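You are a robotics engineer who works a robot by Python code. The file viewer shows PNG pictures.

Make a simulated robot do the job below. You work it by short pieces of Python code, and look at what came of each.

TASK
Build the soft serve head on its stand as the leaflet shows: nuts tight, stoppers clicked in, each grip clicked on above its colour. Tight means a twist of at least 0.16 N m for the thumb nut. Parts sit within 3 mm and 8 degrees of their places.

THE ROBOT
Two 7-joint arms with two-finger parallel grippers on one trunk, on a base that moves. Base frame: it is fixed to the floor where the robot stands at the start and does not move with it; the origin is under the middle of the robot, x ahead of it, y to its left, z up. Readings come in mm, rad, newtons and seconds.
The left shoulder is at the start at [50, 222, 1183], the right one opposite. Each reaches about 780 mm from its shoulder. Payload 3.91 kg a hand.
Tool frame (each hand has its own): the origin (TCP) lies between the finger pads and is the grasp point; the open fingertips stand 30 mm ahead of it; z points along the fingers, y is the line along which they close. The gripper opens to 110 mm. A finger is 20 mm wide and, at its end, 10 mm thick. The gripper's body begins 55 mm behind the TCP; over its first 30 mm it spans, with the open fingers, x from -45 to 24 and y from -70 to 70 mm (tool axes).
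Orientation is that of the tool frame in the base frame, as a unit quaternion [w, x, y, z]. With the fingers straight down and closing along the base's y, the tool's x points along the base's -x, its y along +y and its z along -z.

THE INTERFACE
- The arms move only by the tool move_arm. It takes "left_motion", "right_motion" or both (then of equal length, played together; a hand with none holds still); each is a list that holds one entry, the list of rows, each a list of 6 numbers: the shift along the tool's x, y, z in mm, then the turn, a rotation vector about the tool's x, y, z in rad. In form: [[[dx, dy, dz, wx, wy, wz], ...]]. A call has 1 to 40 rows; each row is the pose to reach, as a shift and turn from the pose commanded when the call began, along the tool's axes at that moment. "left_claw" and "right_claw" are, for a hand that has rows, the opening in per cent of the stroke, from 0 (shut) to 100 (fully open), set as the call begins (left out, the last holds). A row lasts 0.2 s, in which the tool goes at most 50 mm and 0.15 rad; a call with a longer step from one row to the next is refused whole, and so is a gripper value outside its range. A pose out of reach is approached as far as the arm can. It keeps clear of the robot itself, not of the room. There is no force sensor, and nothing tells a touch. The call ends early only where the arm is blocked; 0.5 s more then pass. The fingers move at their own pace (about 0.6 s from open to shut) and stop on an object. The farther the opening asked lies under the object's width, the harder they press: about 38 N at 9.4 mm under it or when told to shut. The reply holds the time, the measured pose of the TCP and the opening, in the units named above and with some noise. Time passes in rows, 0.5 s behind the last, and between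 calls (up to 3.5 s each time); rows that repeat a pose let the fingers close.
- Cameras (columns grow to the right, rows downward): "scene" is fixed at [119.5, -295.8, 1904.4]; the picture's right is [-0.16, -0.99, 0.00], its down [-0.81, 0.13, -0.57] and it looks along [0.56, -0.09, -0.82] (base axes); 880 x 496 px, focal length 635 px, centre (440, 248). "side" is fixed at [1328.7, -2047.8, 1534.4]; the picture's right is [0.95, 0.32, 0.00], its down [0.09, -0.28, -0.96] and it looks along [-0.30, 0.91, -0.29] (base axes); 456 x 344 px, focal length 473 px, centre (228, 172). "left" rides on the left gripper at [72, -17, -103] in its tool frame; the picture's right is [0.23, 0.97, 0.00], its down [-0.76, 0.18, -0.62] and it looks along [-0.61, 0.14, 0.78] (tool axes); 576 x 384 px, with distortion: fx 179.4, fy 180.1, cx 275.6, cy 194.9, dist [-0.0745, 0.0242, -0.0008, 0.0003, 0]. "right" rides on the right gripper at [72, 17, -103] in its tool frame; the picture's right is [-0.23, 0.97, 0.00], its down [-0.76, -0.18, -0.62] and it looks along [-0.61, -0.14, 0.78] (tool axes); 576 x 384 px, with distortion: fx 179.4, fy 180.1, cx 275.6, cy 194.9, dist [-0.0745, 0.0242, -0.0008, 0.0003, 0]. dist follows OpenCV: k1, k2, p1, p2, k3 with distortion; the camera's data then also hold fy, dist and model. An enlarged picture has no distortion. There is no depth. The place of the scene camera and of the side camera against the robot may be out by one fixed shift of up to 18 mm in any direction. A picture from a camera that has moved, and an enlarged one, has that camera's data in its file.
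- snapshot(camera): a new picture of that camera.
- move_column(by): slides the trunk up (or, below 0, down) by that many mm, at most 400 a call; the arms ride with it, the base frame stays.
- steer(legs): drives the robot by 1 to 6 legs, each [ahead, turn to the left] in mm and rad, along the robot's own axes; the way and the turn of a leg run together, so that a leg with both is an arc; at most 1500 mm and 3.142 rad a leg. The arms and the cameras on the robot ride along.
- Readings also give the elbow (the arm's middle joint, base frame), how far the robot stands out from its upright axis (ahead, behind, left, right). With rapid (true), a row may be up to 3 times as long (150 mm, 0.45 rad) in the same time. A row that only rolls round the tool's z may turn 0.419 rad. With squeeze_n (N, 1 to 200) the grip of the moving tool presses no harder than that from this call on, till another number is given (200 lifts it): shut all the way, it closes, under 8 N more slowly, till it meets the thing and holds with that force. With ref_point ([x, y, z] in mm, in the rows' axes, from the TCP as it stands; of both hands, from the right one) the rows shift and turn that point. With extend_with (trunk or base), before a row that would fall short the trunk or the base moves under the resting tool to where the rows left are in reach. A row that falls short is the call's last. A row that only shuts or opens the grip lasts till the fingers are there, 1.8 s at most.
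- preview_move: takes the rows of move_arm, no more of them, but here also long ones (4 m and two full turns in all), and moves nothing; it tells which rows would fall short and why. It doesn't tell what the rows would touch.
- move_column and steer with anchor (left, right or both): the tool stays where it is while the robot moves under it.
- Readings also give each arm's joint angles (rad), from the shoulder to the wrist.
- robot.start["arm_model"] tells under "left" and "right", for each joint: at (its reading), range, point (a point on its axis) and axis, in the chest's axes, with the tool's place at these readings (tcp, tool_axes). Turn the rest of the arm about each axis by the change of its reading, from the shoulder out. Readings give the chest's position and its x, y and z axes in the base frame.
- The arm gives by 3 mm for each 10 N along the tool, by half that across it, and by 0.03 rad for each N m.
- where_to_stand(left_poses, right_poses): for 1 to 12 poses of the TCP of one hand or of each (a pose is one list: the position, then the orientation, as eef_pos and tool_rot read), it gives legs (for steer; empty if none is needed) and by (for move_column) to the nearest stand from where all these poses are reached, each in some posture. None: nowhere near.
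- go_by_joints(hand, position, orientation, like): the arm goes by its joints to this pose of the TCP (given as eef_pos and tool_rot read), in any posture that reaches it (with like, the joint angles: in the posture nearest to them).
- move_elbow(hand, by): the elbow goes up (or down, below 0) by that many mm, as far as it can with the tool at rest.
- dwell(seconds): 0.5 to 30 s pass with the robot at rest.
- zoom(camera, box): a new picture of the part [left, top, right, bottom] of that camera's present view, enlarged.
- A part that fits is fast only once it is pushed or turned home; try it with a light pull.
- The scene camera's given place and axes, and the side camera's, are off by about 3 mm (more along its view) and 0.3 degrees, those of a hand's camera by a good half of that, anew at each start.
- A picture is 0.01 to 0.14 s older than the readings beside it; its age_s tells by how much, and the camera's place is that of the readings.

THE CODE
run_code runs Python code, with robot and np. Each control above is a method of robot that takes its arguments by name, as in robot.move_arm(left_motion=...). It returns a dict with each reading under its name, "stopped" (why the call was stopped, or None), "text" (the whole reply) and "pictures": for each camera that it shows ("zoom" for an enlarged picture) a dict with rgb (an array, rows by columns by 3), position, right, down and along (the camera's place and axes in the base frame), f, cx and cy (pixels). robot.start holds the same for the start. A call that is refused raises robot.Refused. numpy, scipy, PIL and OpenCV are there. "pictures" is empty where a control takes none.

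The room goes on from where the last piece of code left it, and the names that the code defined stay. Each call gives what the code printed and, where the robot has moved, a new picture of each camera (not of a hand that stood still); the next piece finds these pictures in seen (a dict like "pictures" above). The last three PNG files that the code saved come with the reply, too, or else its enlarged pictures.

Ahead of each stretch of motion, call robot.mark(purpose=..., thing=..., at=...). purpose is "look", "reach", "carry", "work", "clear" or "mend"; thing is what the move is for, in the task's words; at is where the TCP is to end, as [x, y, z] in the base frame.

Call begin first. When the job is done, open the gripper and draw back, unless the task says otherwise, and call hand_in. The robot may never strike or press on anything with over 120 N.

Request:
begin()

```text
The code runs in /workdir/runs/start0.
time: 0.0
left_eef_pos: [437.5, 49.0, 1241.8]
left_tool_rot: [0.002, 0.0, 1.0, 0.0]
left_width: 109.7
left_joint angles: [2.19, 0.271, -1.648, 1.29, -1.016, 1.817, -2.075]
left_elbow: [286.8, 282.8, 1353.8]
right_eef_pos: [362.5, -292.2, 1230.0]
right_tool_rot: [0.0, 0.001, 1.0, 0.0]
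right_width: 109.6
right_joint angles: [-0.265, 2.281, 0.672, 1.785, -0.833, 1.681, -2.545]
right_elbow: [119.7, -440.2, 1373.9]
trunk travel left (down, up): [-425.0, 57.0]
robot x, y, heading: [1.1, -0.3, -0.003]
stands out: [483.0, 293.0, 346.0, 514.0]
chest position: [0.5, 0.4, 1182.7]
chest axes: [[1.0, 0.0, 0.0], [0.0, 1.0, 0.0], [0.0, 0.0, 1.0]]
at 0 s; pictures: scene, right, left, side
```

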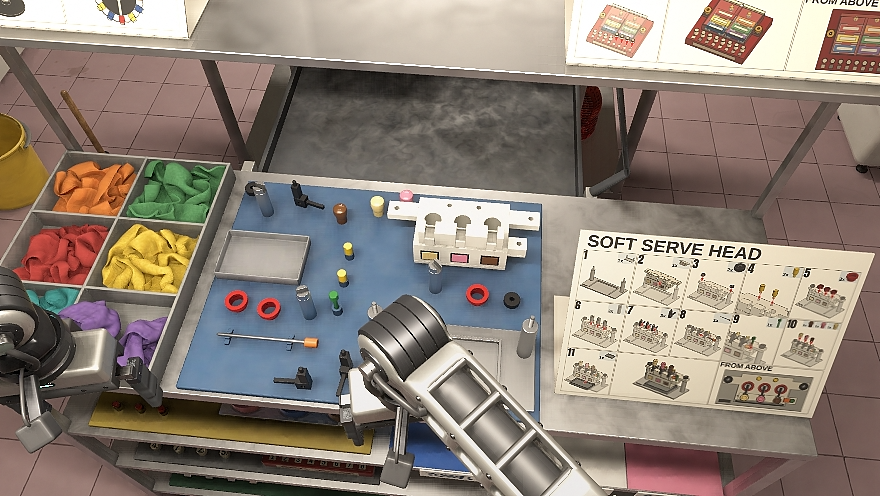

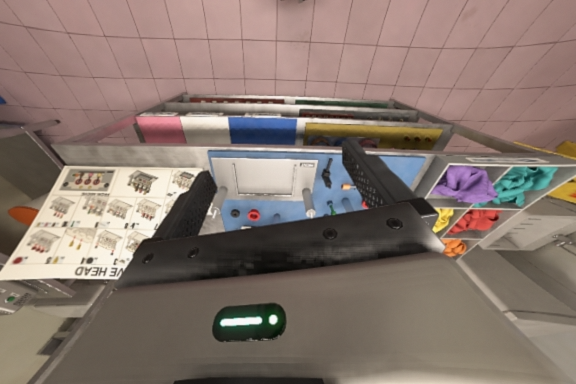

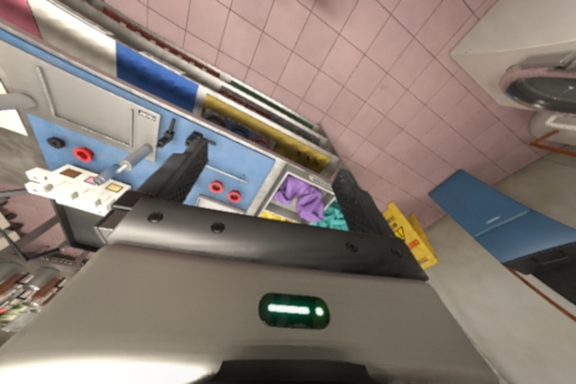

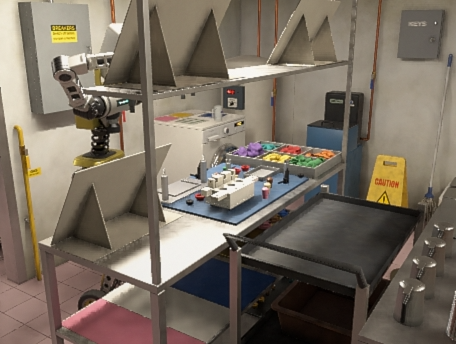

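```python
from PIL import Image
import json
print(robot.start.keys())
print(robot.start['text'] if 'text' in robot.start else '')
print(robot.start['arm_model'])
def save(pic,name):
    Image.fromarray(pic['rgb']).save(name)
r=robot.zoom(camera='scene',box=[550,220,880,425])
print(r['text']); p=r['pictures']['zoom']; print({k:v for k,v in p.items() if k!='rgb'}, p['rgb'].shape)
save(p,'leaf.png')
```

```text
dict_keys(['stopped', 'text', 'time', 'left_eef_pos', 'left_tool_rot', 'left_width', 'left_joint angles', 'left_elbow', 'right_eef_pos', 'right_tool_rot', 'right_width', 'right_joint angles', 'right_elbow', 'trunk travel left (down, up)', 'robot x, y, heading', 'stands out', 'chest position', 'chest axes', 'pictures', 'arm_model'])
time: 0.0
left_eef_pos: [437.5, 49.0, 1241.8]
left_tool_rot: [0.002, 0.0, 1.0, 0.0]
left_width: 109.7
left_joint angles: [2.19, 0.271, -1.648, 1.29, -1.016, 1.817, -2.075]
left_elbow: [286.8, 282.8, 1353.8]
right_eef_pos: [362.5, -292.2, 1230.0]
right_tool_rot: [0.0, 0.001, 1.0, 0.0]
right_width: 109.6
right_joint angles: [-0.265, 2.281, 0.672, 1.785, -0.833, 1.681, -2.545]
right_elbow: [119.7, -440.2, 1373.9]
trunk travel left (down, up): [-425.0, 57.0]
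robot x, y, heading: [1.1, -0.3, -0.003]
stands out: [483.0, 293.0, 346.0, 514.0]
chest position: [0.5, 0.4, 1182.7]
chest axes: [[1.0, 0.0, 0.0], [0.0, 1.0, 0.0], [0.0, 0.0, 1.0]]
{'left': {'at': [2.19126, 0.27122, -1.64672, 1.2898, -1.01543, 1.81776, -2.0752], 'range': [[-1.15192, 2.96706], [-0.40143, 2.56563], [-2.56563, 2.56563], [0.03491, 2.51327], [-2.86234, 2.86234], [-2.00713, 2.00713], [-3.00197, 3.00197]], 'point': [[50.0, 157.8, 0.0], [50.0, 222.2, 0.0], [120.0, 246.2, 50.0], [288.5, 282.8, 168.6], [345.3, 215.0, 201.4], [437.1, 48.8, 249.4], [437.2, 48.8, 194.4]], 'axis': [[0.0, -1.0, 0.0], [-0.5813, 0.0, 0.8137], [-0.7839, -0.2679, -0.5601], [0.5631, 0.0732, -0.8231], [-0.4686, 0.8487, -0.2451], [0.8753, 0.4836, 0.0011], [-0.0013, 0.0001, 1.0]], 'slides': [False, False, False, False, False, False, False], 'tcp': [437.4, 48.8, 59.4], 'tool_axes': [[-1.0, -0.0004, -0.0013], [-0.0004, 1.0, -0.0001], [0.0013, -0.0001, -1.0]]}, 'right': {'at': [-0.26529, 2.2808, 0.67125, 1.78547, -0.83322, 1.6811, -2.54556], 'range': [[-1.15192, 2.96706], [-0.40143, 2.56563], [-2.56563, 2.56563], [0.03491, 2.51327], [-2.86234, 2.86234], [-2.00713, 2.00713], [-3.00197, 3.00197]], 'point': [[50.0, -157.8, 0.0], [50.0, -222.2, 0.0], [65.3, -289.9, 56.2], [118.4, -439.8, 192.2], [201.3, -401.5, 215.7], [362.5, -292.3, 237.3], [362.4, -292.2, 182.3]], 'axis': [[0.0, -1.0, 0.0], [-0.965, 0.0, 0.2621], [0.1709, -0.7583, 0.6291], [-0.4446, 0.5104, 0.7361], [0.8227, 0.5577, 0.1102], [-0.5612, 0.8277, 0.0007], [-0.0003, 0.0006, -1.0]], 'slides': [False, False, False, False, False, False, False], 'tcp': [362.4, -292.1, 47.3], 'tool_axes': [[-1.0, 0.0002, 0.0003], [0.0002, 1.0, 0.0006], [-0.0003, 0.0006, -1.0]]}}
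2.42 times; it has an f, cx and cy of its own
{'position': array([ 119.5, -295.8, 1904.4]), 'right': array([-0.1591, -0.9873,  0.    ]), 'down': array([-0.8115,  0.1308, -0.5695]), 'along': array([ 0.5623, -0.0906, -0.822 ]), 'f': 1535.9, 'cx': -184.6, 'cy': 67.7, 'age_s': 0.094} (496, 880, 3)
at 0 s; pictures: leaf.png
```

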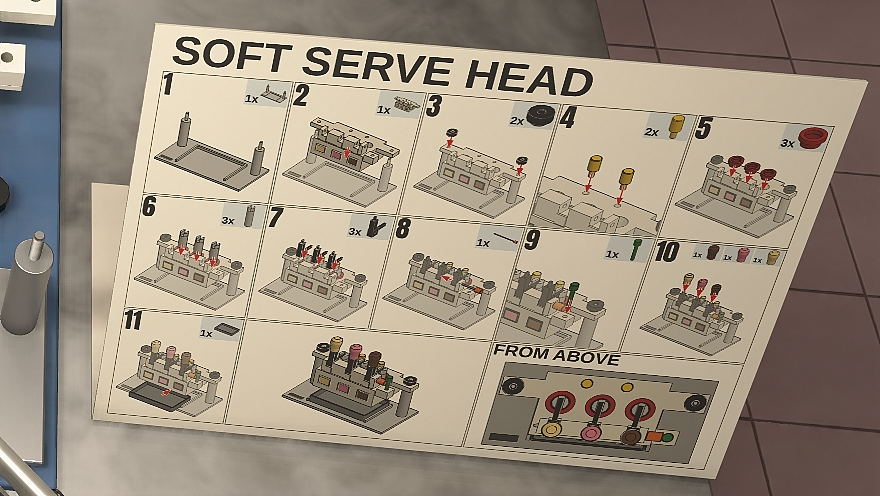

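```python
def z(cam,box,name=None):
    r=robot.zoom(camera=cam,box=box); p=r['pictures']['zoom']
    if name: save(p,name)
    return p
z('scene',[575,243,690,308],'a.png')
z('scene',[670,250,785,315],'b.png')
z('scene',[760,255,875,320],'c.png')
```

```text
at 0 s; pictures: a.png, b.png, c.png
```

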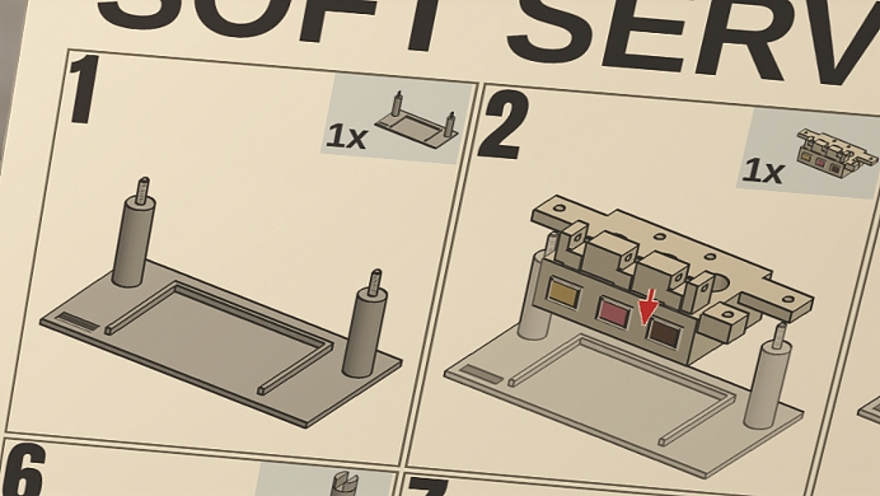

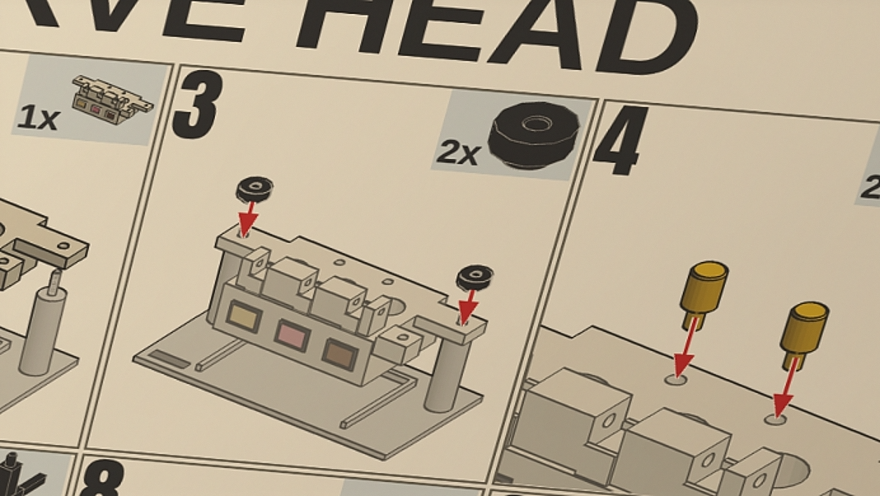

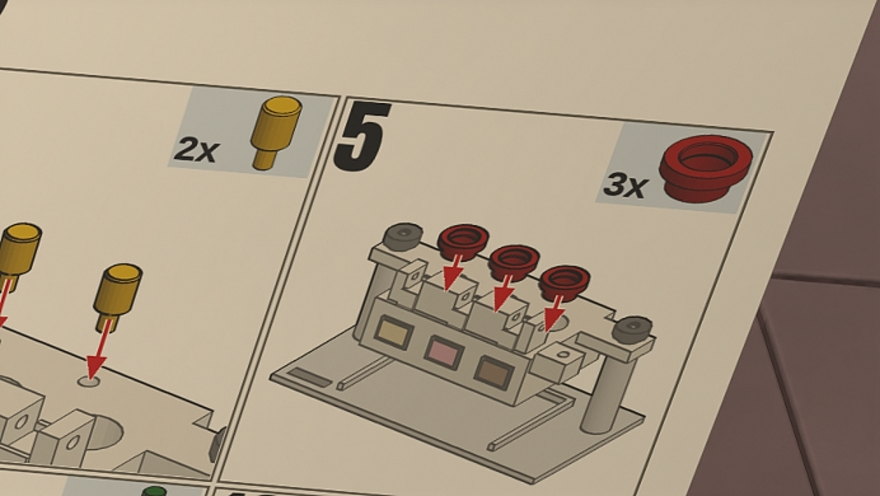

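```python
z('scene',[565,293,680,358],'a.png')
z('scene',[660,300,775,365],'b.png')
z('scene',[745,308,860,373],'c.png')
```

```text
at 0 s; pictures: a.png, b.png, c.png
```

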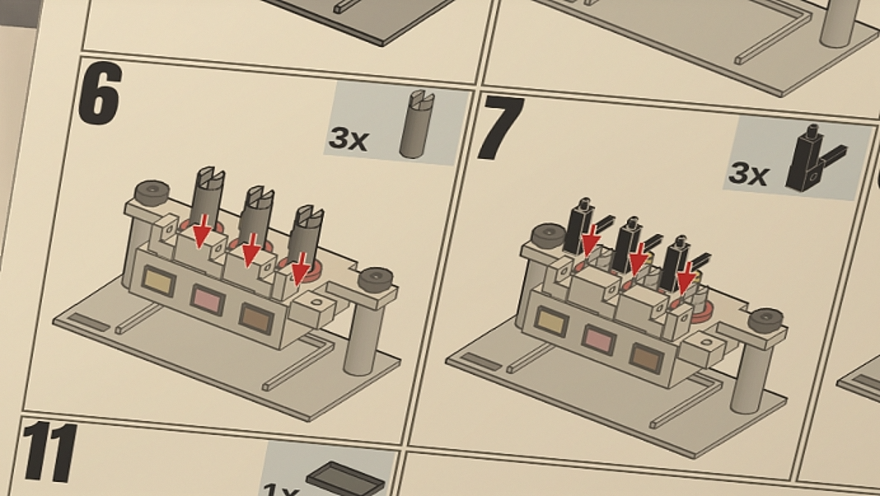

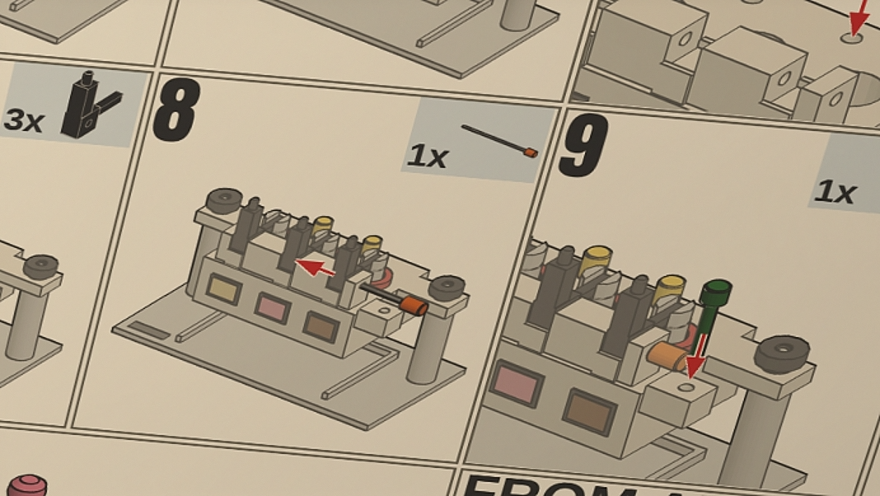

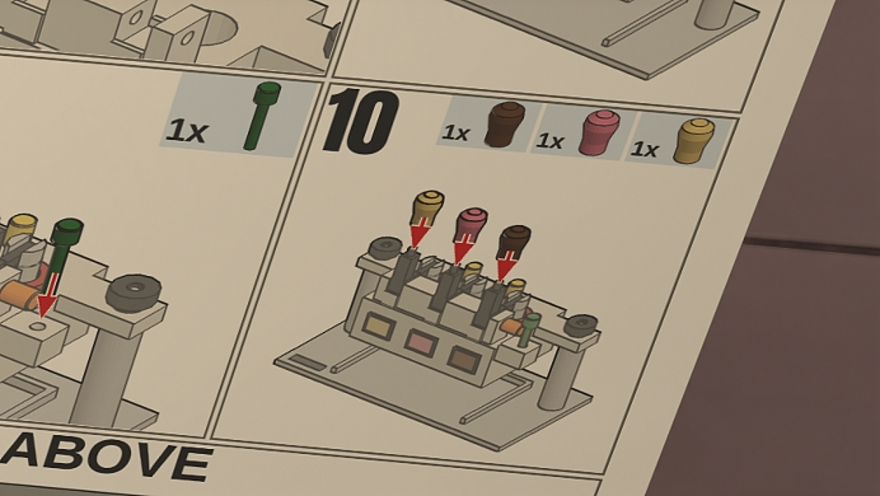

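```python
z('scene',[550,338,665,403],'a.png')
z('scene',[615,345,730,410],'b.png')
z('scene',[705,355,820,420],'c.png')
```

```text
at 0 s; pictures: a.png, b.png, c.png
```

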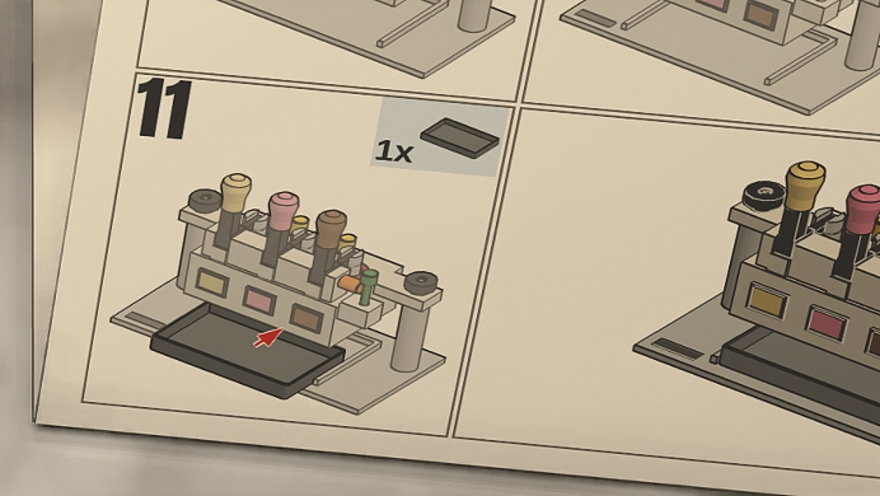

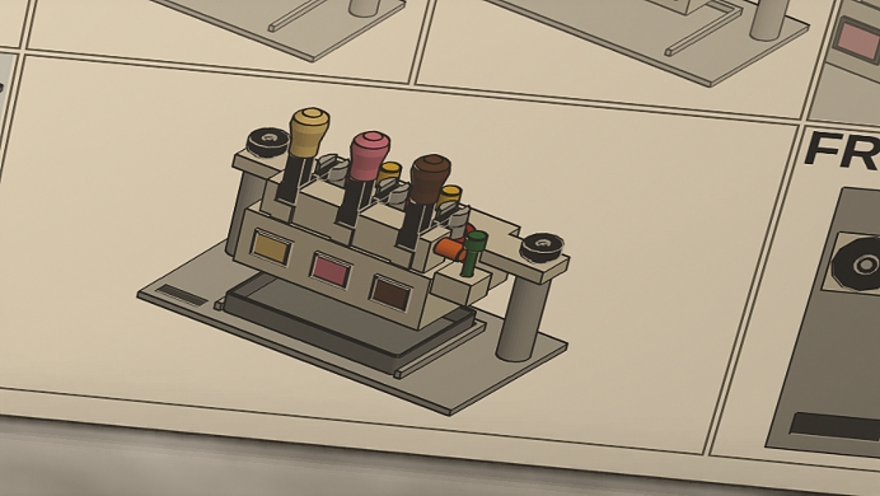

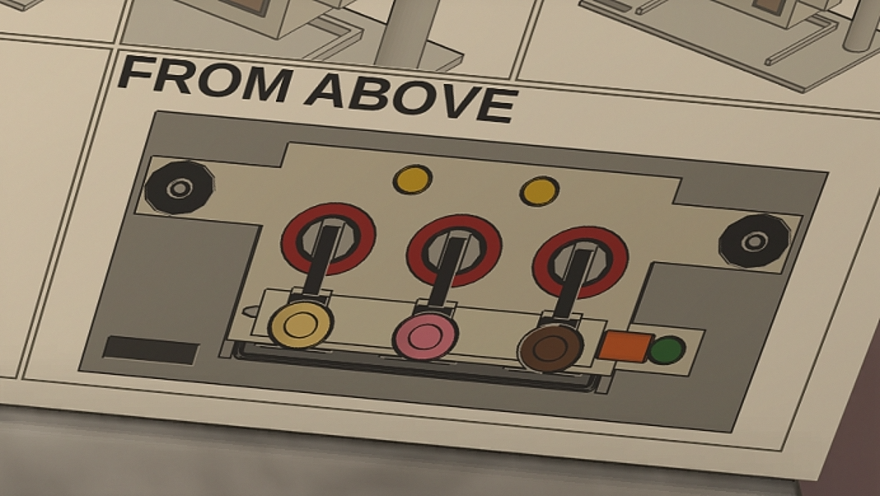

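```python
z('scene',[170,165,560,430],'a.png')
z('scene',[380,180,550,280],'b.png')
z('scene',[230,170,400,270],'c.png')
```

```text
at 0 s; pictures: a.png, b.png, c.png
```

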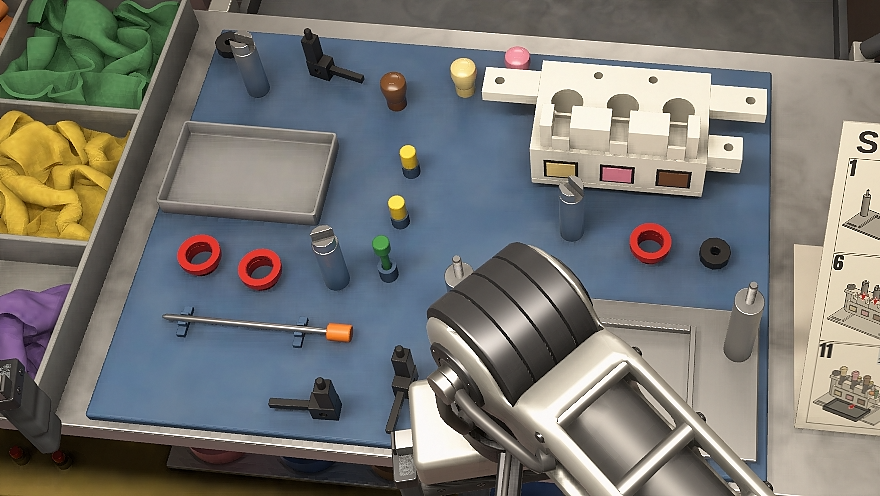

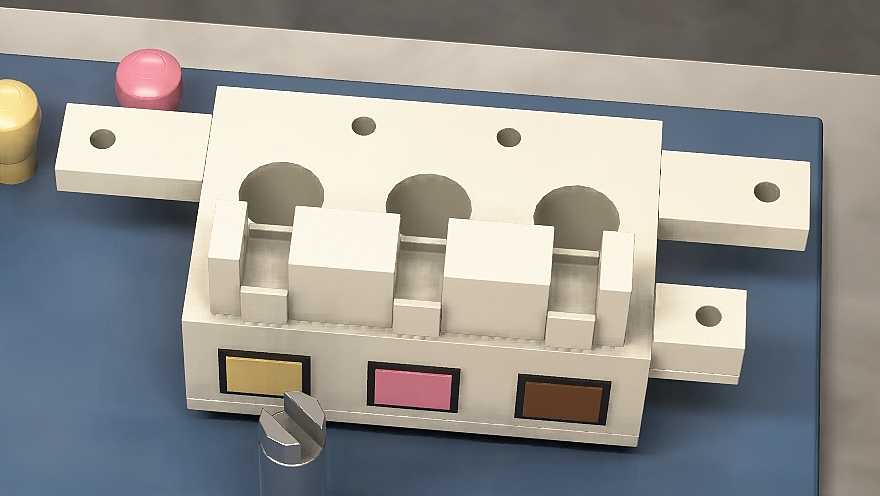

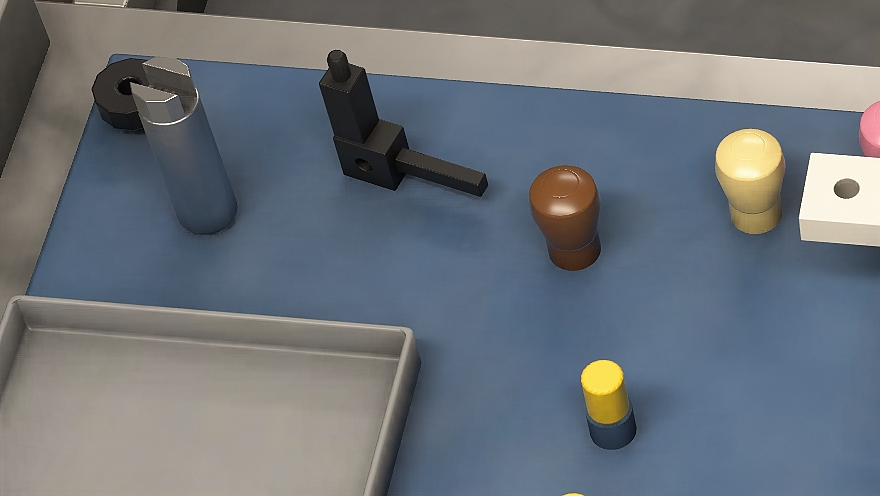

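```python
z('scene',[210,255,380,350],'a.png')
z('scene',[210,310,380,405],'b.png')
z('scene',[400,255,570,380],'c.png')
```

```text
at 0 s; pictures: a.png, b.png, c.png
```

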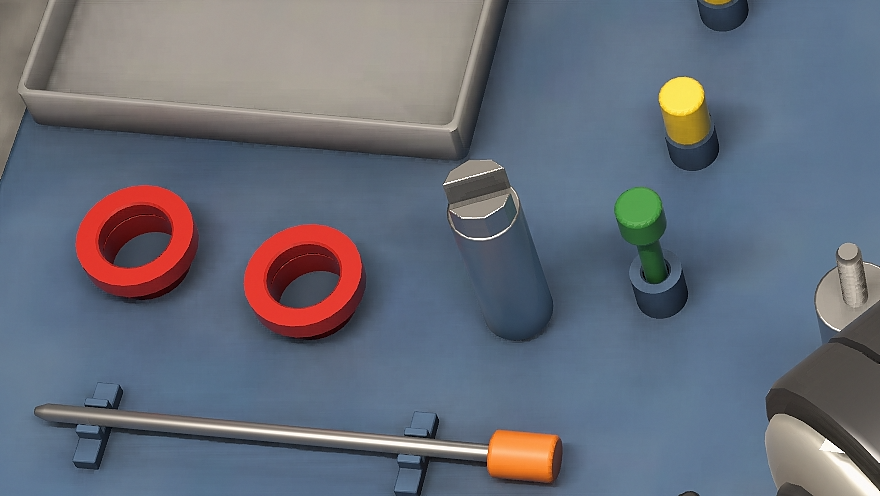

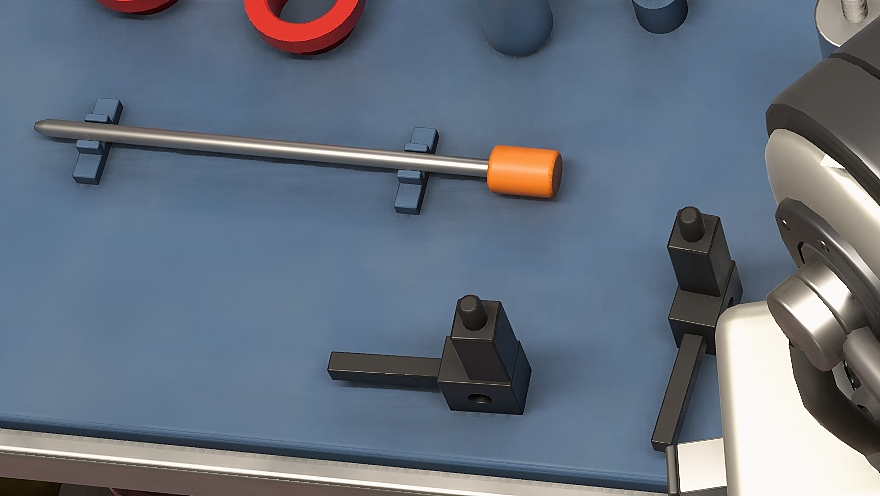

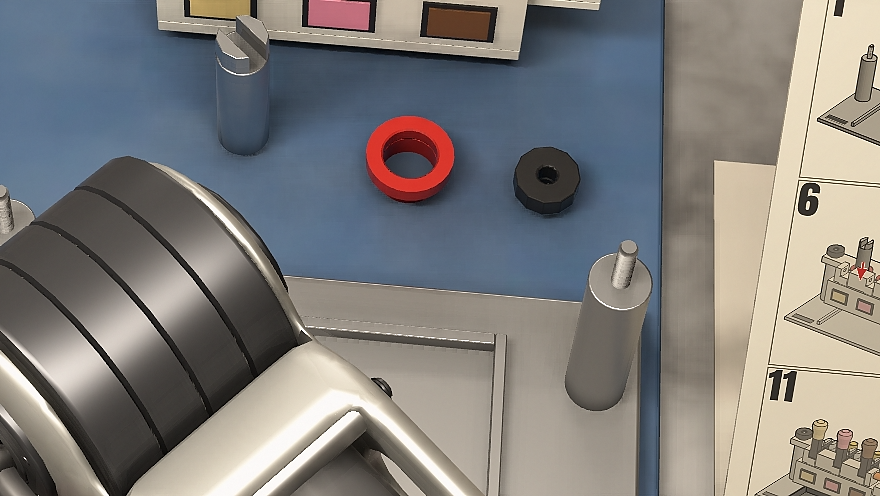

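```python
z('side',[150,140,300,235],'a.png')
z('right',[190,130,380,240],'b.png')
z('left',[10,60,270,230],'c.png')
```

```text
at 0 s; pictures: a.png, b.png, c.png
```

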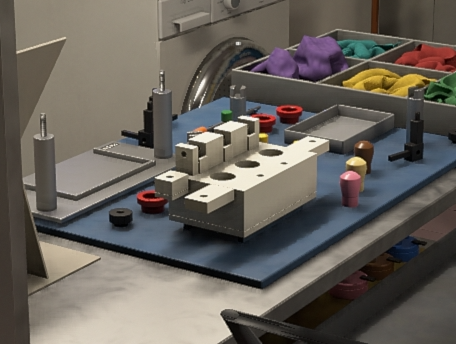

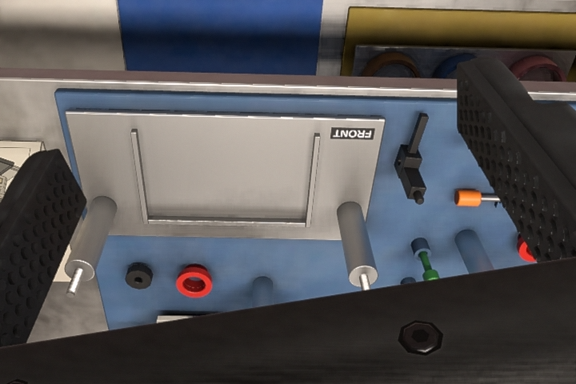

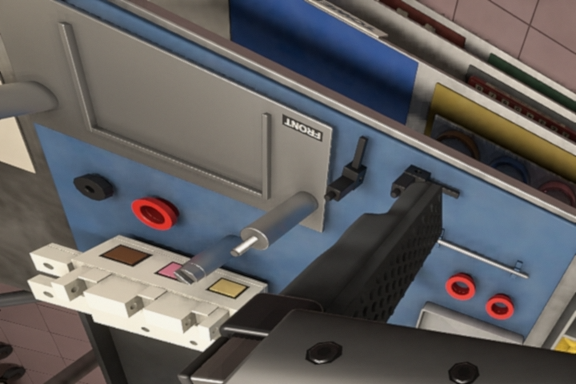

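```python
import cv2
from scipy.spatial.transform import Rotation as Rot
from scipy.optimize import least_squares
np.set_printoptions(precision=2,suppress=True,linewidth=160)
PICS={}
def zz(name,cam,box,sv=True):
    r=robot.zoom(camera=cam,box=[int(b) for b in box]); p=dict(r['pictures']['zoom']); p['cam']=cam
    PICS[name]=p
    if sv: save(p,name+'.png')
    return p
for c,p in robot.start['pictures'].items():
    print(c,{k:v for k,v in p.items() if k!='rgb'})
    PICS['s0_'+c]=dict(p,cam=c)
p=zz('r0','right',[200,140,345,235]); print({k:v for k,v in p.items() if k!='rgb'})
p=zz('l0','left',[10,100,180,215]); print({k:v for k,v in p.items() if k!='rgb'})
p=zz('s0','scene',[350,270,560,390]); print({k:v for k,v in p.items() if k!='rgb'})
```

```text
scene {'position': array([ 119.5, -295.8, 1904.4]), 'right': array([-0.16, -0.99,  0.  ]), 'down': array([-0.81,  0.13, -0.57]), 'along': array([ 0.56, -0.09, -0.82]), 'f': 634.8, 'cx': 440.0, 'cy': 248.0, 'age_s': 0.094}
right {'position': array([ 289.4, -275.7, 1332.6]), 'right': array([0.23, 0.97, 0.  ]), 'down': array([ 0.76, -0.18,  0.62]), 'along': array([ 0.61, -0.14, -0.78]), 'f': 179.4, 'cx': 275.6, 'cy': 194.9, 'fy': 180.1, 'dist': array([-0.07,  0.02, -0.  ,  0.  ,  0.  ]), 'model': 'radial', 'age_s': 0.028}
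left {'position': array([ 363.9,   32. , 1345.6]), 'right': array([-0.23,  0.97, -0.  ]), 'down': array([0.76, 0.18, 0.62]), 'along': array([ 0.61,  0.14, -0.78]), 'f': 179.4, 'cx': 275.6, 'cy': 194.9, 'fy': 180.1, 'dist': array([-0.07,  0.02, -0.  ,  0.  ,  0.  ]), 'model': 'radial', 'age_s': 0.047}
side {'position': array([ 1328.7, -2047.8,  1534.4]), 'right': array([0.95, 0.32, 0.  ]), 'down': array([ 0.09, -0.28, -0.96]), 'along': array([-0.3 ,  0.91, -0.29]), 'f': 472.6, 'cx': 228.0, 'cy': 172.0, 'age_s': 0.063}
{'position': array([ 289.4, -275.7, 1332.6]), 'right': array([0.23, 0.97, 0.  ]), 'down': array([ 0.76, -0.18,  0.62]), 'along': array([ 0.61, -0.14, -0.78]), 'f': 700.1, 'cx': 300.5, 'cy': 221.2, 'age_s': 0.028, 'cam': 'right'}
{'position': array([ 363.9,   32. , 1345.6]), 'right': array([-0.23,  0.97, -0.  ]), 'down': array([0.76, 0.18, 0.62]), 'along': array([ 0.61,  0.14, -0.78]), 'f': 567.8, 'cx': 880.9, 'cy': 316.4, 'age_s': 0.047, 'cam': 'left'}
{'position': array([ 119.5, -295.8, 1904.4]), 'right': array([-0.16, -0.99,  0.  ]), 'down': array([-0.81,  0.13, -0.57]), 'along': array([ 0.56, -0.09, -0.82]), 'f': 2623.9, 'cx': 378.0, 'cy': -90.9, 'age_s': 0.094, 'cam': 'scene'}
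at 0 s; pictures: r0.png, l0.png, s0.png
```

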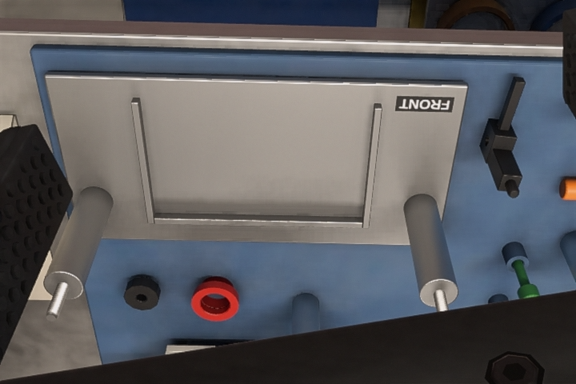

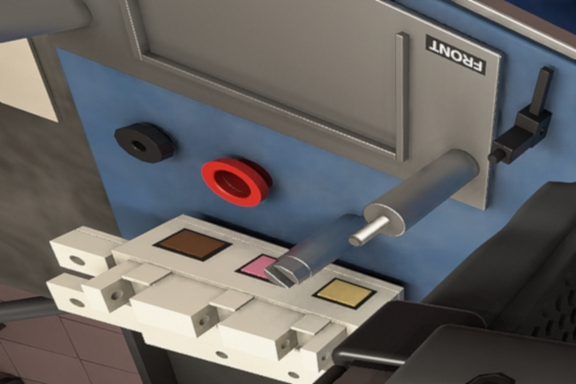

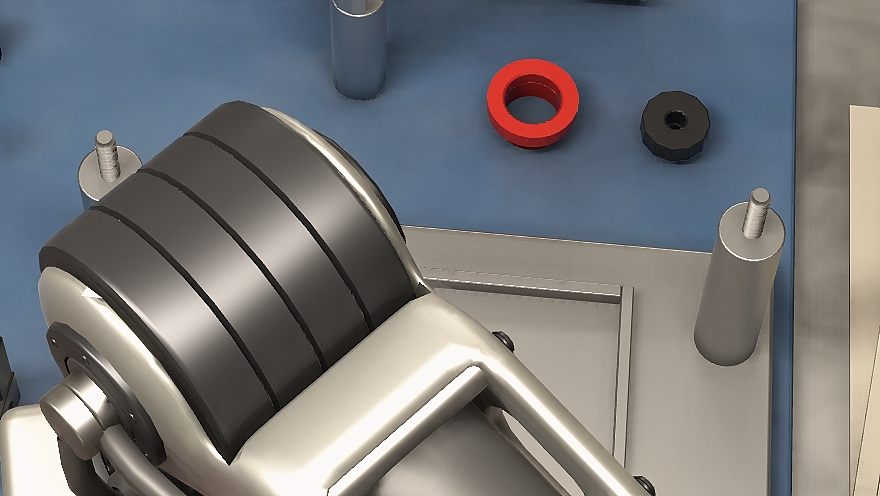

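```python
def axes(p):
    R=np.array([p['right'],p['down'],p['along']],float)
    U,S,Vt=np.linalg.svd(R); return U@Vt
CORR={}  # cam -> (shift, rotvec) correction
def camRT(p):
    R=axes(p); c=np.array(p['position'],float)
    k=p.get('cam')
    if k in CORR:
        sh,rv=CORR[k]
        if k in('left','right'):
            c=c+R.T@np.array(sh)
        else: c=c+np.array(sh)
        R=Rot.from_rotvec(rv).as_matrix()@R
    return R,c
def ray(p,u,v):
    if isinstance(p,str): p=PICS[p]
    R,c=camRT(p)
    if 'dist' in p:
        K=np.array([[p['f'],0,p['cx']],[0,p['fy'],p['cy']],[0,0,1.]])
        xy=cv2.undistortPointsIter(np.array([[[u,v]]],float),K,np.array(p['dist'],float),None,None,(3,100,1e-9))[0,0]
    else: xy=np.array([(u-p['cx'])/p['f'],(v-p['cy'])/p['f']])
    d=R.T@np.array([xy[0],xy[1],1.]); return c,d/np.linalg.norm(d)
def proj(p,X):
    if isinstance(p,str): p=PICS[p]
    R,c=camRT(p); X=np.array(X,float); Y=(np.atleast_2d(X)-c)@R.T
    x=Y[:,0]/Y[:,2]; y=Y[:,1]/Y[:,2]
    if 'dist' in p:
        k1,k2,p1,p2,k3=p['dist']; r2=x*x+y*y; s=1+k1*r2+k2*r2*r2+k3*r2**3
        xd=x*s+2*p1*x*y+p2*(r2+2*x*x); yd=y*s+p1*(r2+2*y*y)+2*p2*x*y
        o=np.c_[xd*p['f']+p['cx'],yd*p['fy']+p['cy']]
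    else: o=np.c_[x*p['f']+p['cx'],y*p['f']+p['cy']]
    return o[0] if X.ndim==1 else o
def onz(p,u,v,z):
    c,d=ray(p,u,v); return c+d*(z-c[2])/d[2]
def onax(p,u,v,ax,val):
    c,d=ray(p,u,v); return c+d*(val-c[ax])/d[ax]
def tri(*obs):
    A=np.zeros((3,3));b=np.zeros(3);rs=[ray(*o) for o in obs]
    for c,d in rs:
        M=np.eye(3)-np.outer(d,d);A+=M;b+=M@c
    X=np.linalg.solve(A,b)
    return X,np.array([np.linalg.norm(np.cross(X-c,d)) for c,d in rs])
print('nut top', tri(('r0',142,296),('l0',137,145)), tri(('r0',142,296),('s0',675,119)), tri(('l0',137,145),('s0',675,119)))
print('seal top', tri(('r0',215,302),('l0',231,184)), tri(('r0',215,302),('s0',533,98)), tri(('l0',231,184),('s0',533,98)))
print('Lstud top', tri(('l0',354,241),('s0',104,136)))
print('Rstud top', tri(('r0',51,317),('s0',760,194)))
print('FRONT corner', tri(('r0',467,84),('l0',500,53)))
print('rail end L', tri(('r0',378,104),('l0',402,34)))
print('plate back left', tri(('r0',441,246),('l0',484,209)))
```

```text
nut top (array([ 666.11, -501.01,  910.24]), array([0.88, 0.88])) (array([ 689.52, -519.88,  878.63]), array([4.18, 4.18])) (array([ 676.55, -518.73,  896.49]), array([0.13, 0.13]))
seal top (array([ 685.93, -442.72,  911.51]), array([0.96, 0.96])) (array([ 707.26, -456.9 ,  883.85]), array([4.83, 4.83])) (array([ 696.73, -458.48,  897.83]), array([0.45, 0.45]))
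Lstud top (array([ 640.51, -271.41, 1012.21]), array([0.05, 0.05]))
Rstud top (array([ 581.12, -517.65, 1005.83]), array([3.53, 3.53]))
FRONT corner (array([ 533.62, -215.76,  900.06]), array([0.51, 0.51]))
rail end L (array([ 532.83, -277.62,  905.73]), array([0.44, 0.44]))
plate back left (array([ 669.15, -248.81,  906.23]), array([1.09, 1.09]))
at 0 s; pictures: none, as the robot has not moved
```

```python
def grid(name,step=50,out=None,scale=1):
    im=PICS[name]['rgb'].copy()
    if scale!=1: im=cv2.resize(im,None,fx=scale,fy=scale,interpolation=cv2.INTER_CUBIC)
    Image.fromarray(im).save(out or name+'.png')
def crop(name,box,scale=4,out=None,pts=None,tick=10):
    # enlarged crop with pixel ticks of the original picture
    im=PICS[name]['rgb']; l,t,r,b=[int(x) for x in box]
    l=max(l,0);t=max(t,0);r=min(r,im.shape[1]);b=min(b,im.shape[0])
    c=cv2.resize(im[t:b,l:r],None,fx=scale,fy=scale,interpolation=cv2.INTER_CUBIC).copy()
    if pts is not None:
        for q in np.atleast_2d(pts):
            x=int(round((q[0]-l+.5)*scale-.5));y=int(round((q[1]-t+.5)*scale-.5))
            cv2.circle(c,(x,y),1,(0,255,0),-1)
    Image.fromarray(c).save(out or name+'_c.png'); return c
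zz('r1','right',[200,140,296,230]); zz('r2','right',[280,140,376,230]); zz('l1','left',[150,110,290,210])
```

```text
at 0 s; pictures: r1.png, r2.png, l1.png
```

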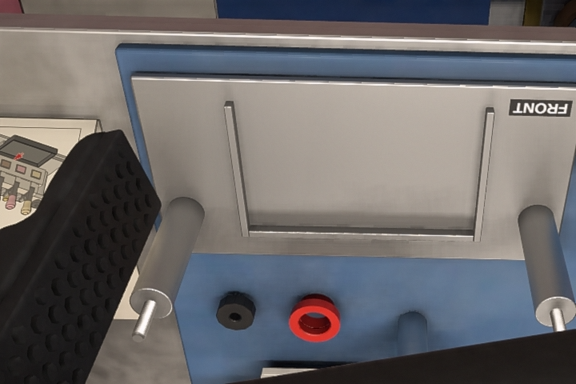

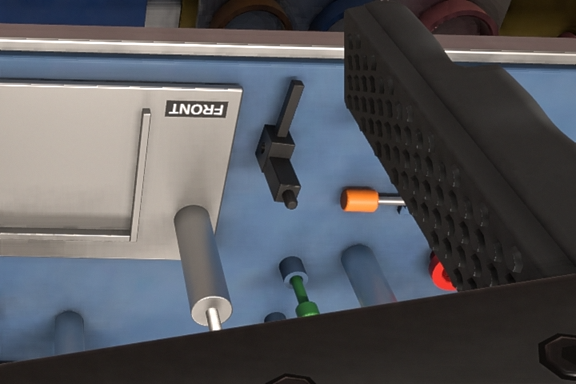

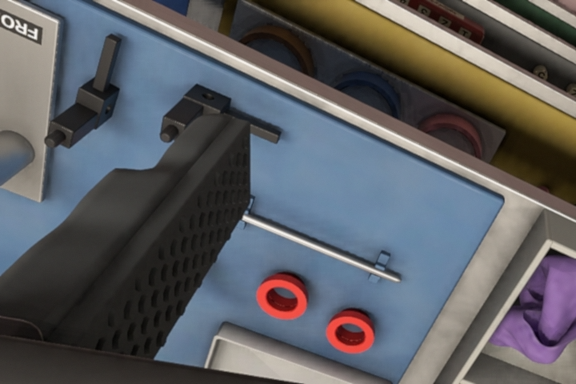

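```python
zz('s1','scene',[215,255,390,400]); zz('sd1','side',[150,150,226,215]); zz('sd2','side',[210,150,300,225])
```

```text
at 0 s; pictures: s1.png, sd1.png, sd2.png
```

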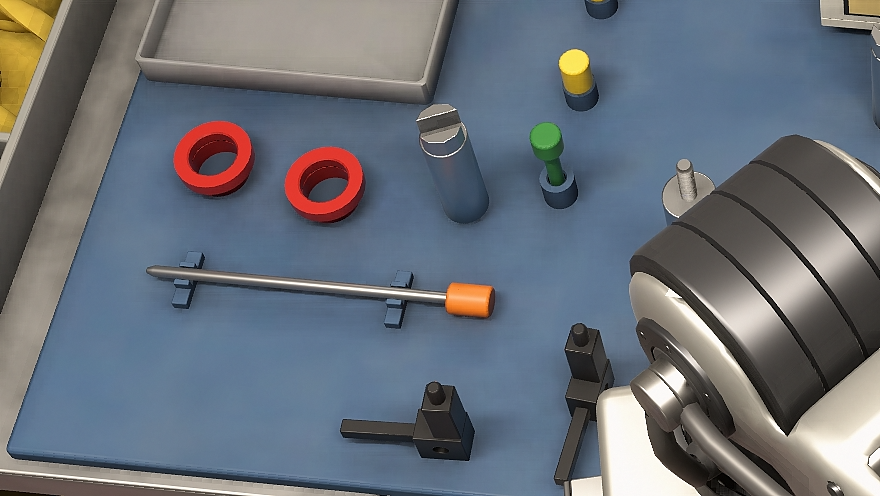

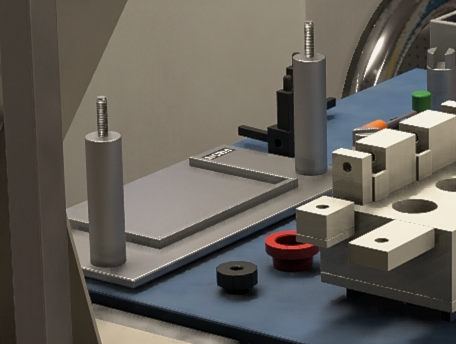

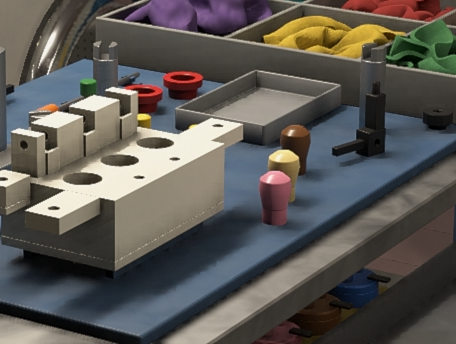

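```python
zz('s2','scene',[380,180,550,280],sv=False); zz('s3','scene',[230,170,400,270],sv=False)
OBS={
'nutR':[('r0',142,296),('r1',236,316),('l0',137,145),('s0',675,119),('sd1',237,269)],
'sealR':[('r0',215,302),('r1',315,321),('l0',231,184),('s0',533,98),('sd1',292,241)],
'studL':[('l0',354,241),('s0',104,136),('s1',684,164),('sd1',309,23)],
'studR':[('r0',51,317),('r1',137,336),('s0',760,194),('sd1',102,98)],
'postL':[('r0',438,292),('r2',211,310),('l0',384,221),('s0',111,173),('sd1',309,57)],
'postR':[('r0',62,286),('r1',150,303),('s0',752,233),('sd1',103,134)],
'levB':[('r2',292,204),('l1',53,141),('s1',580,329),('l0',494,157),('r0',513,192)],
'levA':[('l1',168,132),('s1',434,388)],
'seal1':[('l1',351,333),('s1',213,158),('sd2',182,76)],
'seal2':[('l1',281,298),('s1',323,184)],
'rodtip':[('l1',400,278),('s1',147,271)],
'tabhole':[('l0',77,260),('sd1',325,207),('s2',708,316)],
'earR':[('l0',76,295),('sd1',382,240),('sd2',54,208),('s2',767,192)],
'earL':[('sd2',218,125),('s2',102,139),('s3',846,188)],
'stopR':[('sd2',139,177),('s2',509,137),('l0',221,354)],
'stopL':[('sd2',175,158),('s2',364,126),('l0',294,376)],
'fl':[('r0',467,84),('l0',500,53),('r2',242,89)],
'railL':[('r0',378,104),('l0',402,34),('r2',147,109),('sd1',192,158)],
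'railBR':[('r0',148,224),('r1',241,237),('s0',633,287),('sd1',162,240)],
}
def bundle(OBS,verbose=True):
    names=list(OBS); CORR.clear()
    X0=np.array([tri(*OBS[n])[0] for n in names])
    def setc(x):
        CORR['scene']=(x[0:3]+x[3:6],x[6:9]); CORR['side']=(x[0:3]+x[9:12],x[12:15])
        CORR['left']=(x[15:18],x[18:21]); CORR['right']=(x[21:24],x[24:27])
    sig=np.r_[[12]*3,[2.5]*3,[.004]*3,[3]*3,[.004]*3,[1.3]*3,[.003]*3,[1.3]*3,[.003]*3]
    def f(x):
        setc(x); X=x[27:].reshape(-1,3); r=[x[:27]/sig]
        for n,P in zip(names,X):
            for o in OBS[n]: r.append((proj(o[0],P)-o[1:])/1.0)
        return np.concatenate(r)
    s=least_squares(f,np.r_[np.zeros(27),X0.ravel()],loss='soft_l1',x_scale=np.r_[sig,np.ones(X0.size)])
    setc(s.x); X=s.x[27:].reshape(-1,3)
    if verbose:
        for k,v in CORR.items(): print(k,v[0],np.degrees(v[1]))
        for n,P in zip(names,X): print(n,P,[np.round(proj(o[0],P)-o[1:],1).tolist() for o in OBS[n]])
    return dict(zip(names,X))
PT=bundle(OBS)
```

```text
scene [ 2.35  6.98 -3.86] [0.14 0.26 0.21]
side [ 3.6   6.62 -3.21] [ 0.08 -0.07 -0.15]
left [-0.95  0.41  0.26] [ 0.08 -0.06 -0.14]
right [ 0.43 -0.68 -0.51] [0.04 0.07 0.03]
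nutR [ 668.26 -503.08  907.54] [[-0.4, 1.0], [-0.8, -0.0], [1.0, -0.1], [0.2, 0.7], [0.9, -0.8]]
sealR [ 686.79 -443.5   909.95] [[-0.1, 0.8], [-0.7, 1.2], [0.6, -1.1], [0.1, 0.8], [1.0, -0.3]]
studL [ 630.86 -260.45 1023.96] [[0.2, -0.1], [0.4, 0.2], [-0.1, 0.0], [0.7, -0.6]]
studR [ 567.2  -502.52 1024.43] [[-0.0, -0.3], [0.5, 1.2], [0.4, 0.5], [0.3, -0.0]]
postL [ 630.58 -260.53  995.49] [[0.4, 0.0], [0.2, -0.0], [-0.4, -1.8], [0.1, -0.2], [0.9, 0.1]]
postR [ 565.62 -501.98  997.26] [[0.1, -1.1], [-0.4, -0.1], [-0.4, -1.0], [-0.8, 0.0]]
levB [ 588.1  -200.54  956.88] [[-1.0, -1.4], [-1.0, 0.2], [-1.0, -0.2], [0.2, 1.1], [0.0, -0.4]]
levA [ 568.29 -131.45  955.84] [[-0.1, 2.6], [0.2, 1.0]]
seal1 [738.92 -13.41 910.73] [[0.4, -0.6], [-0.0, -0.9], [-1.0, 0.2]]
seal2 [711.3  -71.25 915.14] [[-0.1, -0.6], [-0.2, -0.3]]
rodtip [679.53  19.46 905.15] [[0.1, 1.4], [0.3, 0.5]]
tabhole [ 743.77 -527.    969.35] [[0.1, -0.1], [-1.3, 0.3], [-0.2, -0.5]]
earR [ 798.8  -562.74  963.86] [[-0.1, 7.0], [-0.2, 0.1], [0.1, 0.1], [0.0, 0.4]]
earL [ 862.41 -320.57  963.96] [[0.0, -0.0], [0.0, -0.3], [0.0, 0.3]]
stopR [ 839.2  -472.58  964.02] [[0.3, -0.1], [0.1, 0.3], [-0.0, 0.5]]
stopL [ 853.17 -419.16  964.1 ] [[0.1, 0.4], [-0.5, -0.3], [-0.8, -1.3]]
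fl [ 534.34 -215.73  899.39] [[0.1, 0.3], [-0.2, 0.6], [-0.1, -1.2]]
railL [ 532.61 -277.16  905.66] [[0.7, 0.8], [-0.1, -1.6], [0.4, 0.7], [-0.5, 1.1]]
railBR [ 592.77 -468.29  908.57] [[-0.1, -0.9], [1.1, -0.8], [0.2, -2.3], [-1.0, -0.1]]
at 0 s; pictures: 030_zoom.png, 031_zoom.png
```

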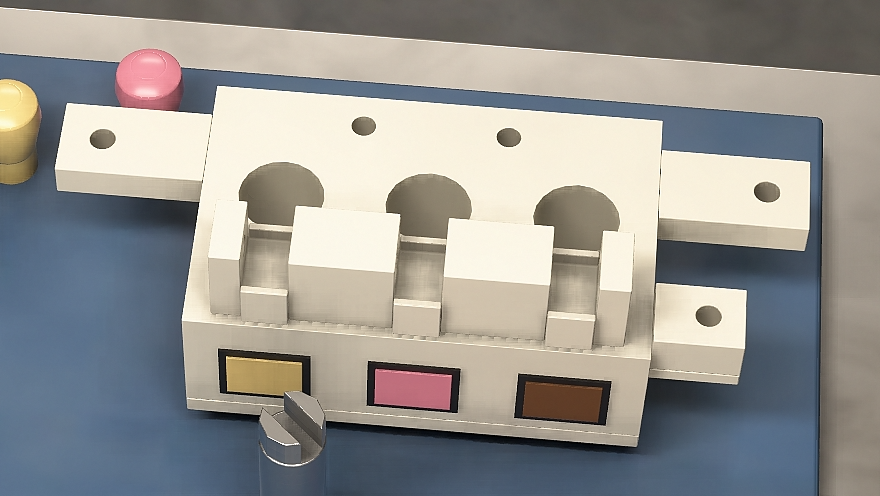

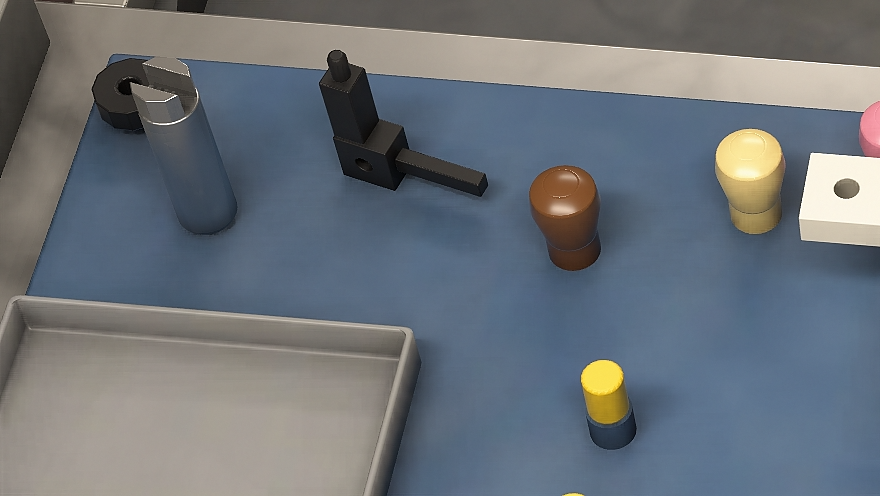

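```python
d=(PT['studL']-PT['studR']+PT['earL']-PT['earR']+PT['postL']-PT['postR']); 
TH=-np.arctan2(d[0],d[1]); print(np.degrees(TH))
RW=Rot.from_euler('z',TH).as_matrix(); OW=np.r_[(PT['studL']+PT['studR']+PT['postL']+PT['postR'])[:2]/4,0]
def W(X): return (np.array(X,float)-OW)@RW
def B(Xw): return np.array(Xw,float)@RW.T+OW
print(OW)
for n,P in PT.items(): print(n,W(P))
print('robot',W([0,0,0]))
S='s0_scene'
for n,(u,v) in dict(matFL=(177,387),matBL=(247,179),matBR=(543,203),tableBR=(765,209),tableFR=(818,455),tableFL=(60,418)).items(): print(n,W(onz(S,u,v,893)))
zz('sf','side',[0,0,456,344]); zz('sg','scene',[0,0,440,248]);zz('sh','scene',[440,0,880,248])
```

```text
-14.836776586556029
[ 598.57 -381.37    0.  ]
nutR [ 98.53 -99.81 907.54]
sealR [101.19 -37.47 909.95]
studL [   0.25  125.16 1023.96]
studR [   0.7  -125.14 1024.43]
postL [  0.   125.   995.49]
postR [  -0.96 -125.02  997.26]
levB [-56.42 172.12 956.88]
levA [-93.27 233.83 955.84]
seal1 [ 41.45 391.63 910.73]
seal2 [ 29.57 328.65 915.14]
rodtip [-24.37 408.19 905.15]
tabhole [ 177.65 -103.59  969.35]
earR [ 240.   -124.05  963.86]
earL [239.48 126.33 963.96]
stopR [255.97 -26.56 964.02]
stopL [255.79  28.66 964.1 ]
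fl [-104.49  143.67  899.39]
railL [-90.45  83.84 905.66]
railBR [ 16.65 -85.5  908.57]
robot [-676.26  215.38    0.  ]
matFL [-121.1   450.51  893.  ]
matBL [338.03 460.17 893.  ]
matBR [ 337.55 -154.34  893.  ]
tableBR [ 368.13 -598.36  893.  ]
tableFR [-125.81 -590.84  893.  ]
tableFL [-192.6   622.17  893.  ]
at 0 s; pictures: sf.png, sg.png, sh.png
```

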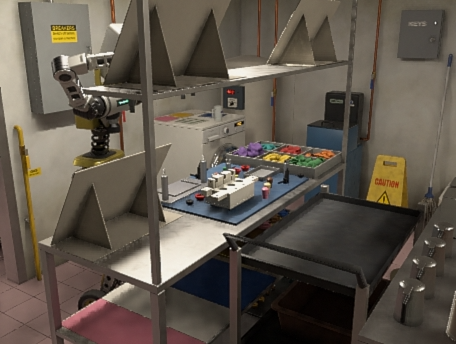

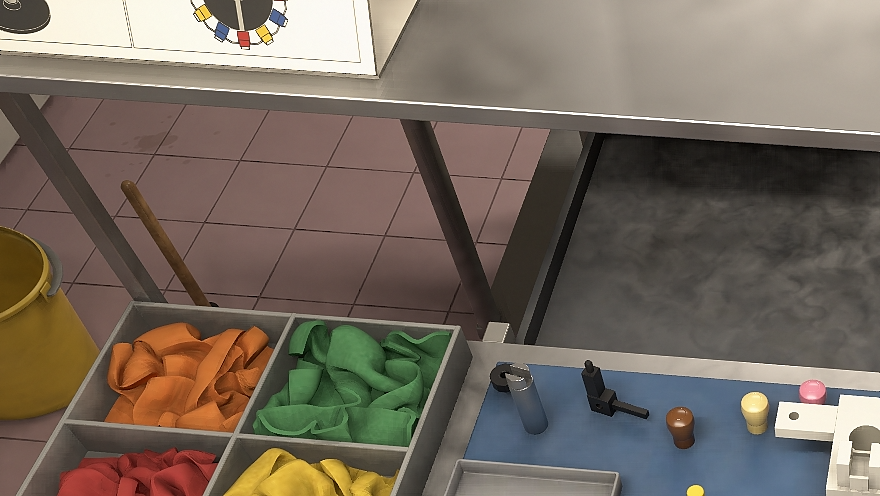

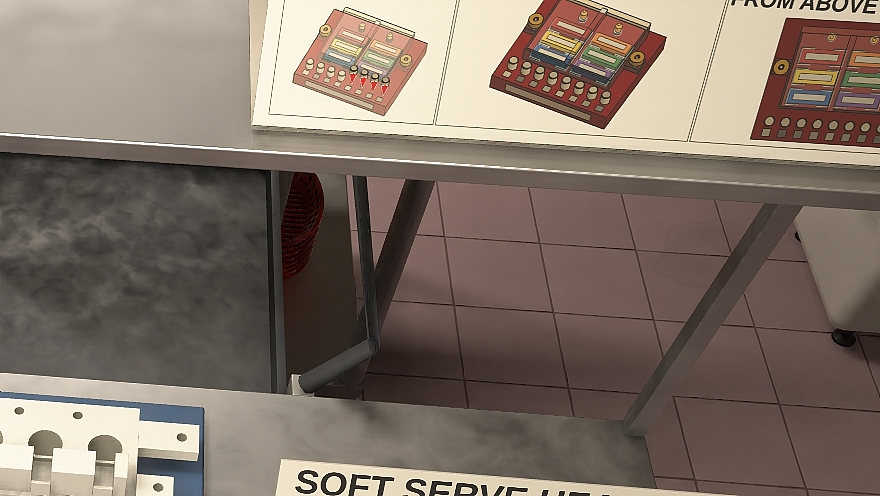

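```python
def onW(p,u,v,ax,val):
    c,d=ray(p,u,v); c=W(c); d=d@RW; return c+d*(val-c[ax])/d[ax]
def onzW(p,u,v,z): return W(onz(p,u,v,z))
print('shelf back near',onW('s0_side',146,97,1,-598),'front near',onW('s0_side',83,91,1,-598))
zs=onW('s0_side',146,97,1,-598)[2]
print('shelf front edge',onzW(S,440,62,zs),onzW(S,100,45,zs),onzW(S,800,85,zs))
print('table corners',onzW('s0_side',39,243,888),onzW('s0_side',154,288,888))
print('leaflet TL',W(tri((S,581,230),('s0_side',172,144))[0]),tri((S,581,230),('s0_side',172,144))[1],'TR',W(tri((S,874,253),('s0_side',74,173))[0]))
print('leaflet BL',onzW(S,558,393,892))
zz('sb','side',[0,120,200,344]); zz('rb','right',[150,0,450,120])
```

```text
shelf back near [ 369.29 -598.   1376.32] front near [ 151.91 -598.   1375.35]
shelf front edge [ 157.     35.69 1376.32] [ 145.25  474.87 1376.32] [ 159.54 -404.52 1376.32]
table corners [ -98.99 -614.14  888.  ] [ 382.05 -619.42  888.  ]
leaflet TL [  89.47 -180.61 1141.83] [0.4 0.4] TR [  88.28 -599.61 1144.45]
leaflet BL [ -64.99 -184.56  892.  ]
at 0 s; pictures: sb.png, rb.png
```

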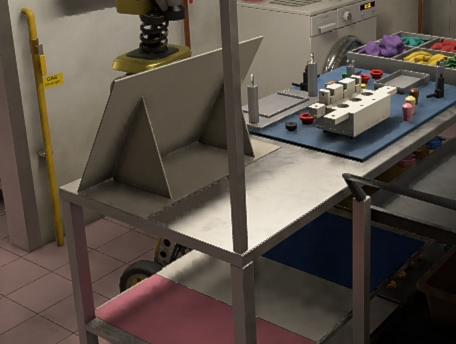

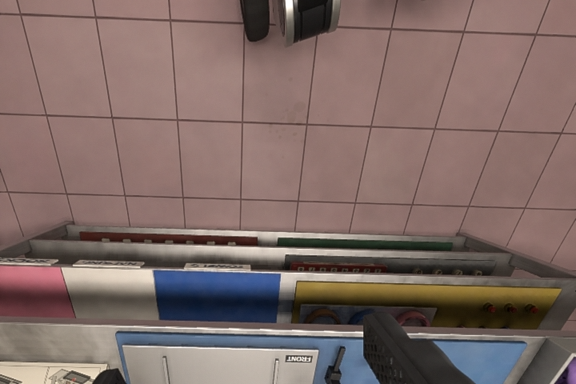

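```python
zz('g1','scene',[0,260,220,470]); zz('g2','scene',[320,280,620,496]); zz('g3','side',[40,30,170,170])
```

```text
at 0 s; pictures: g1.png, g2.png, g3.png
```

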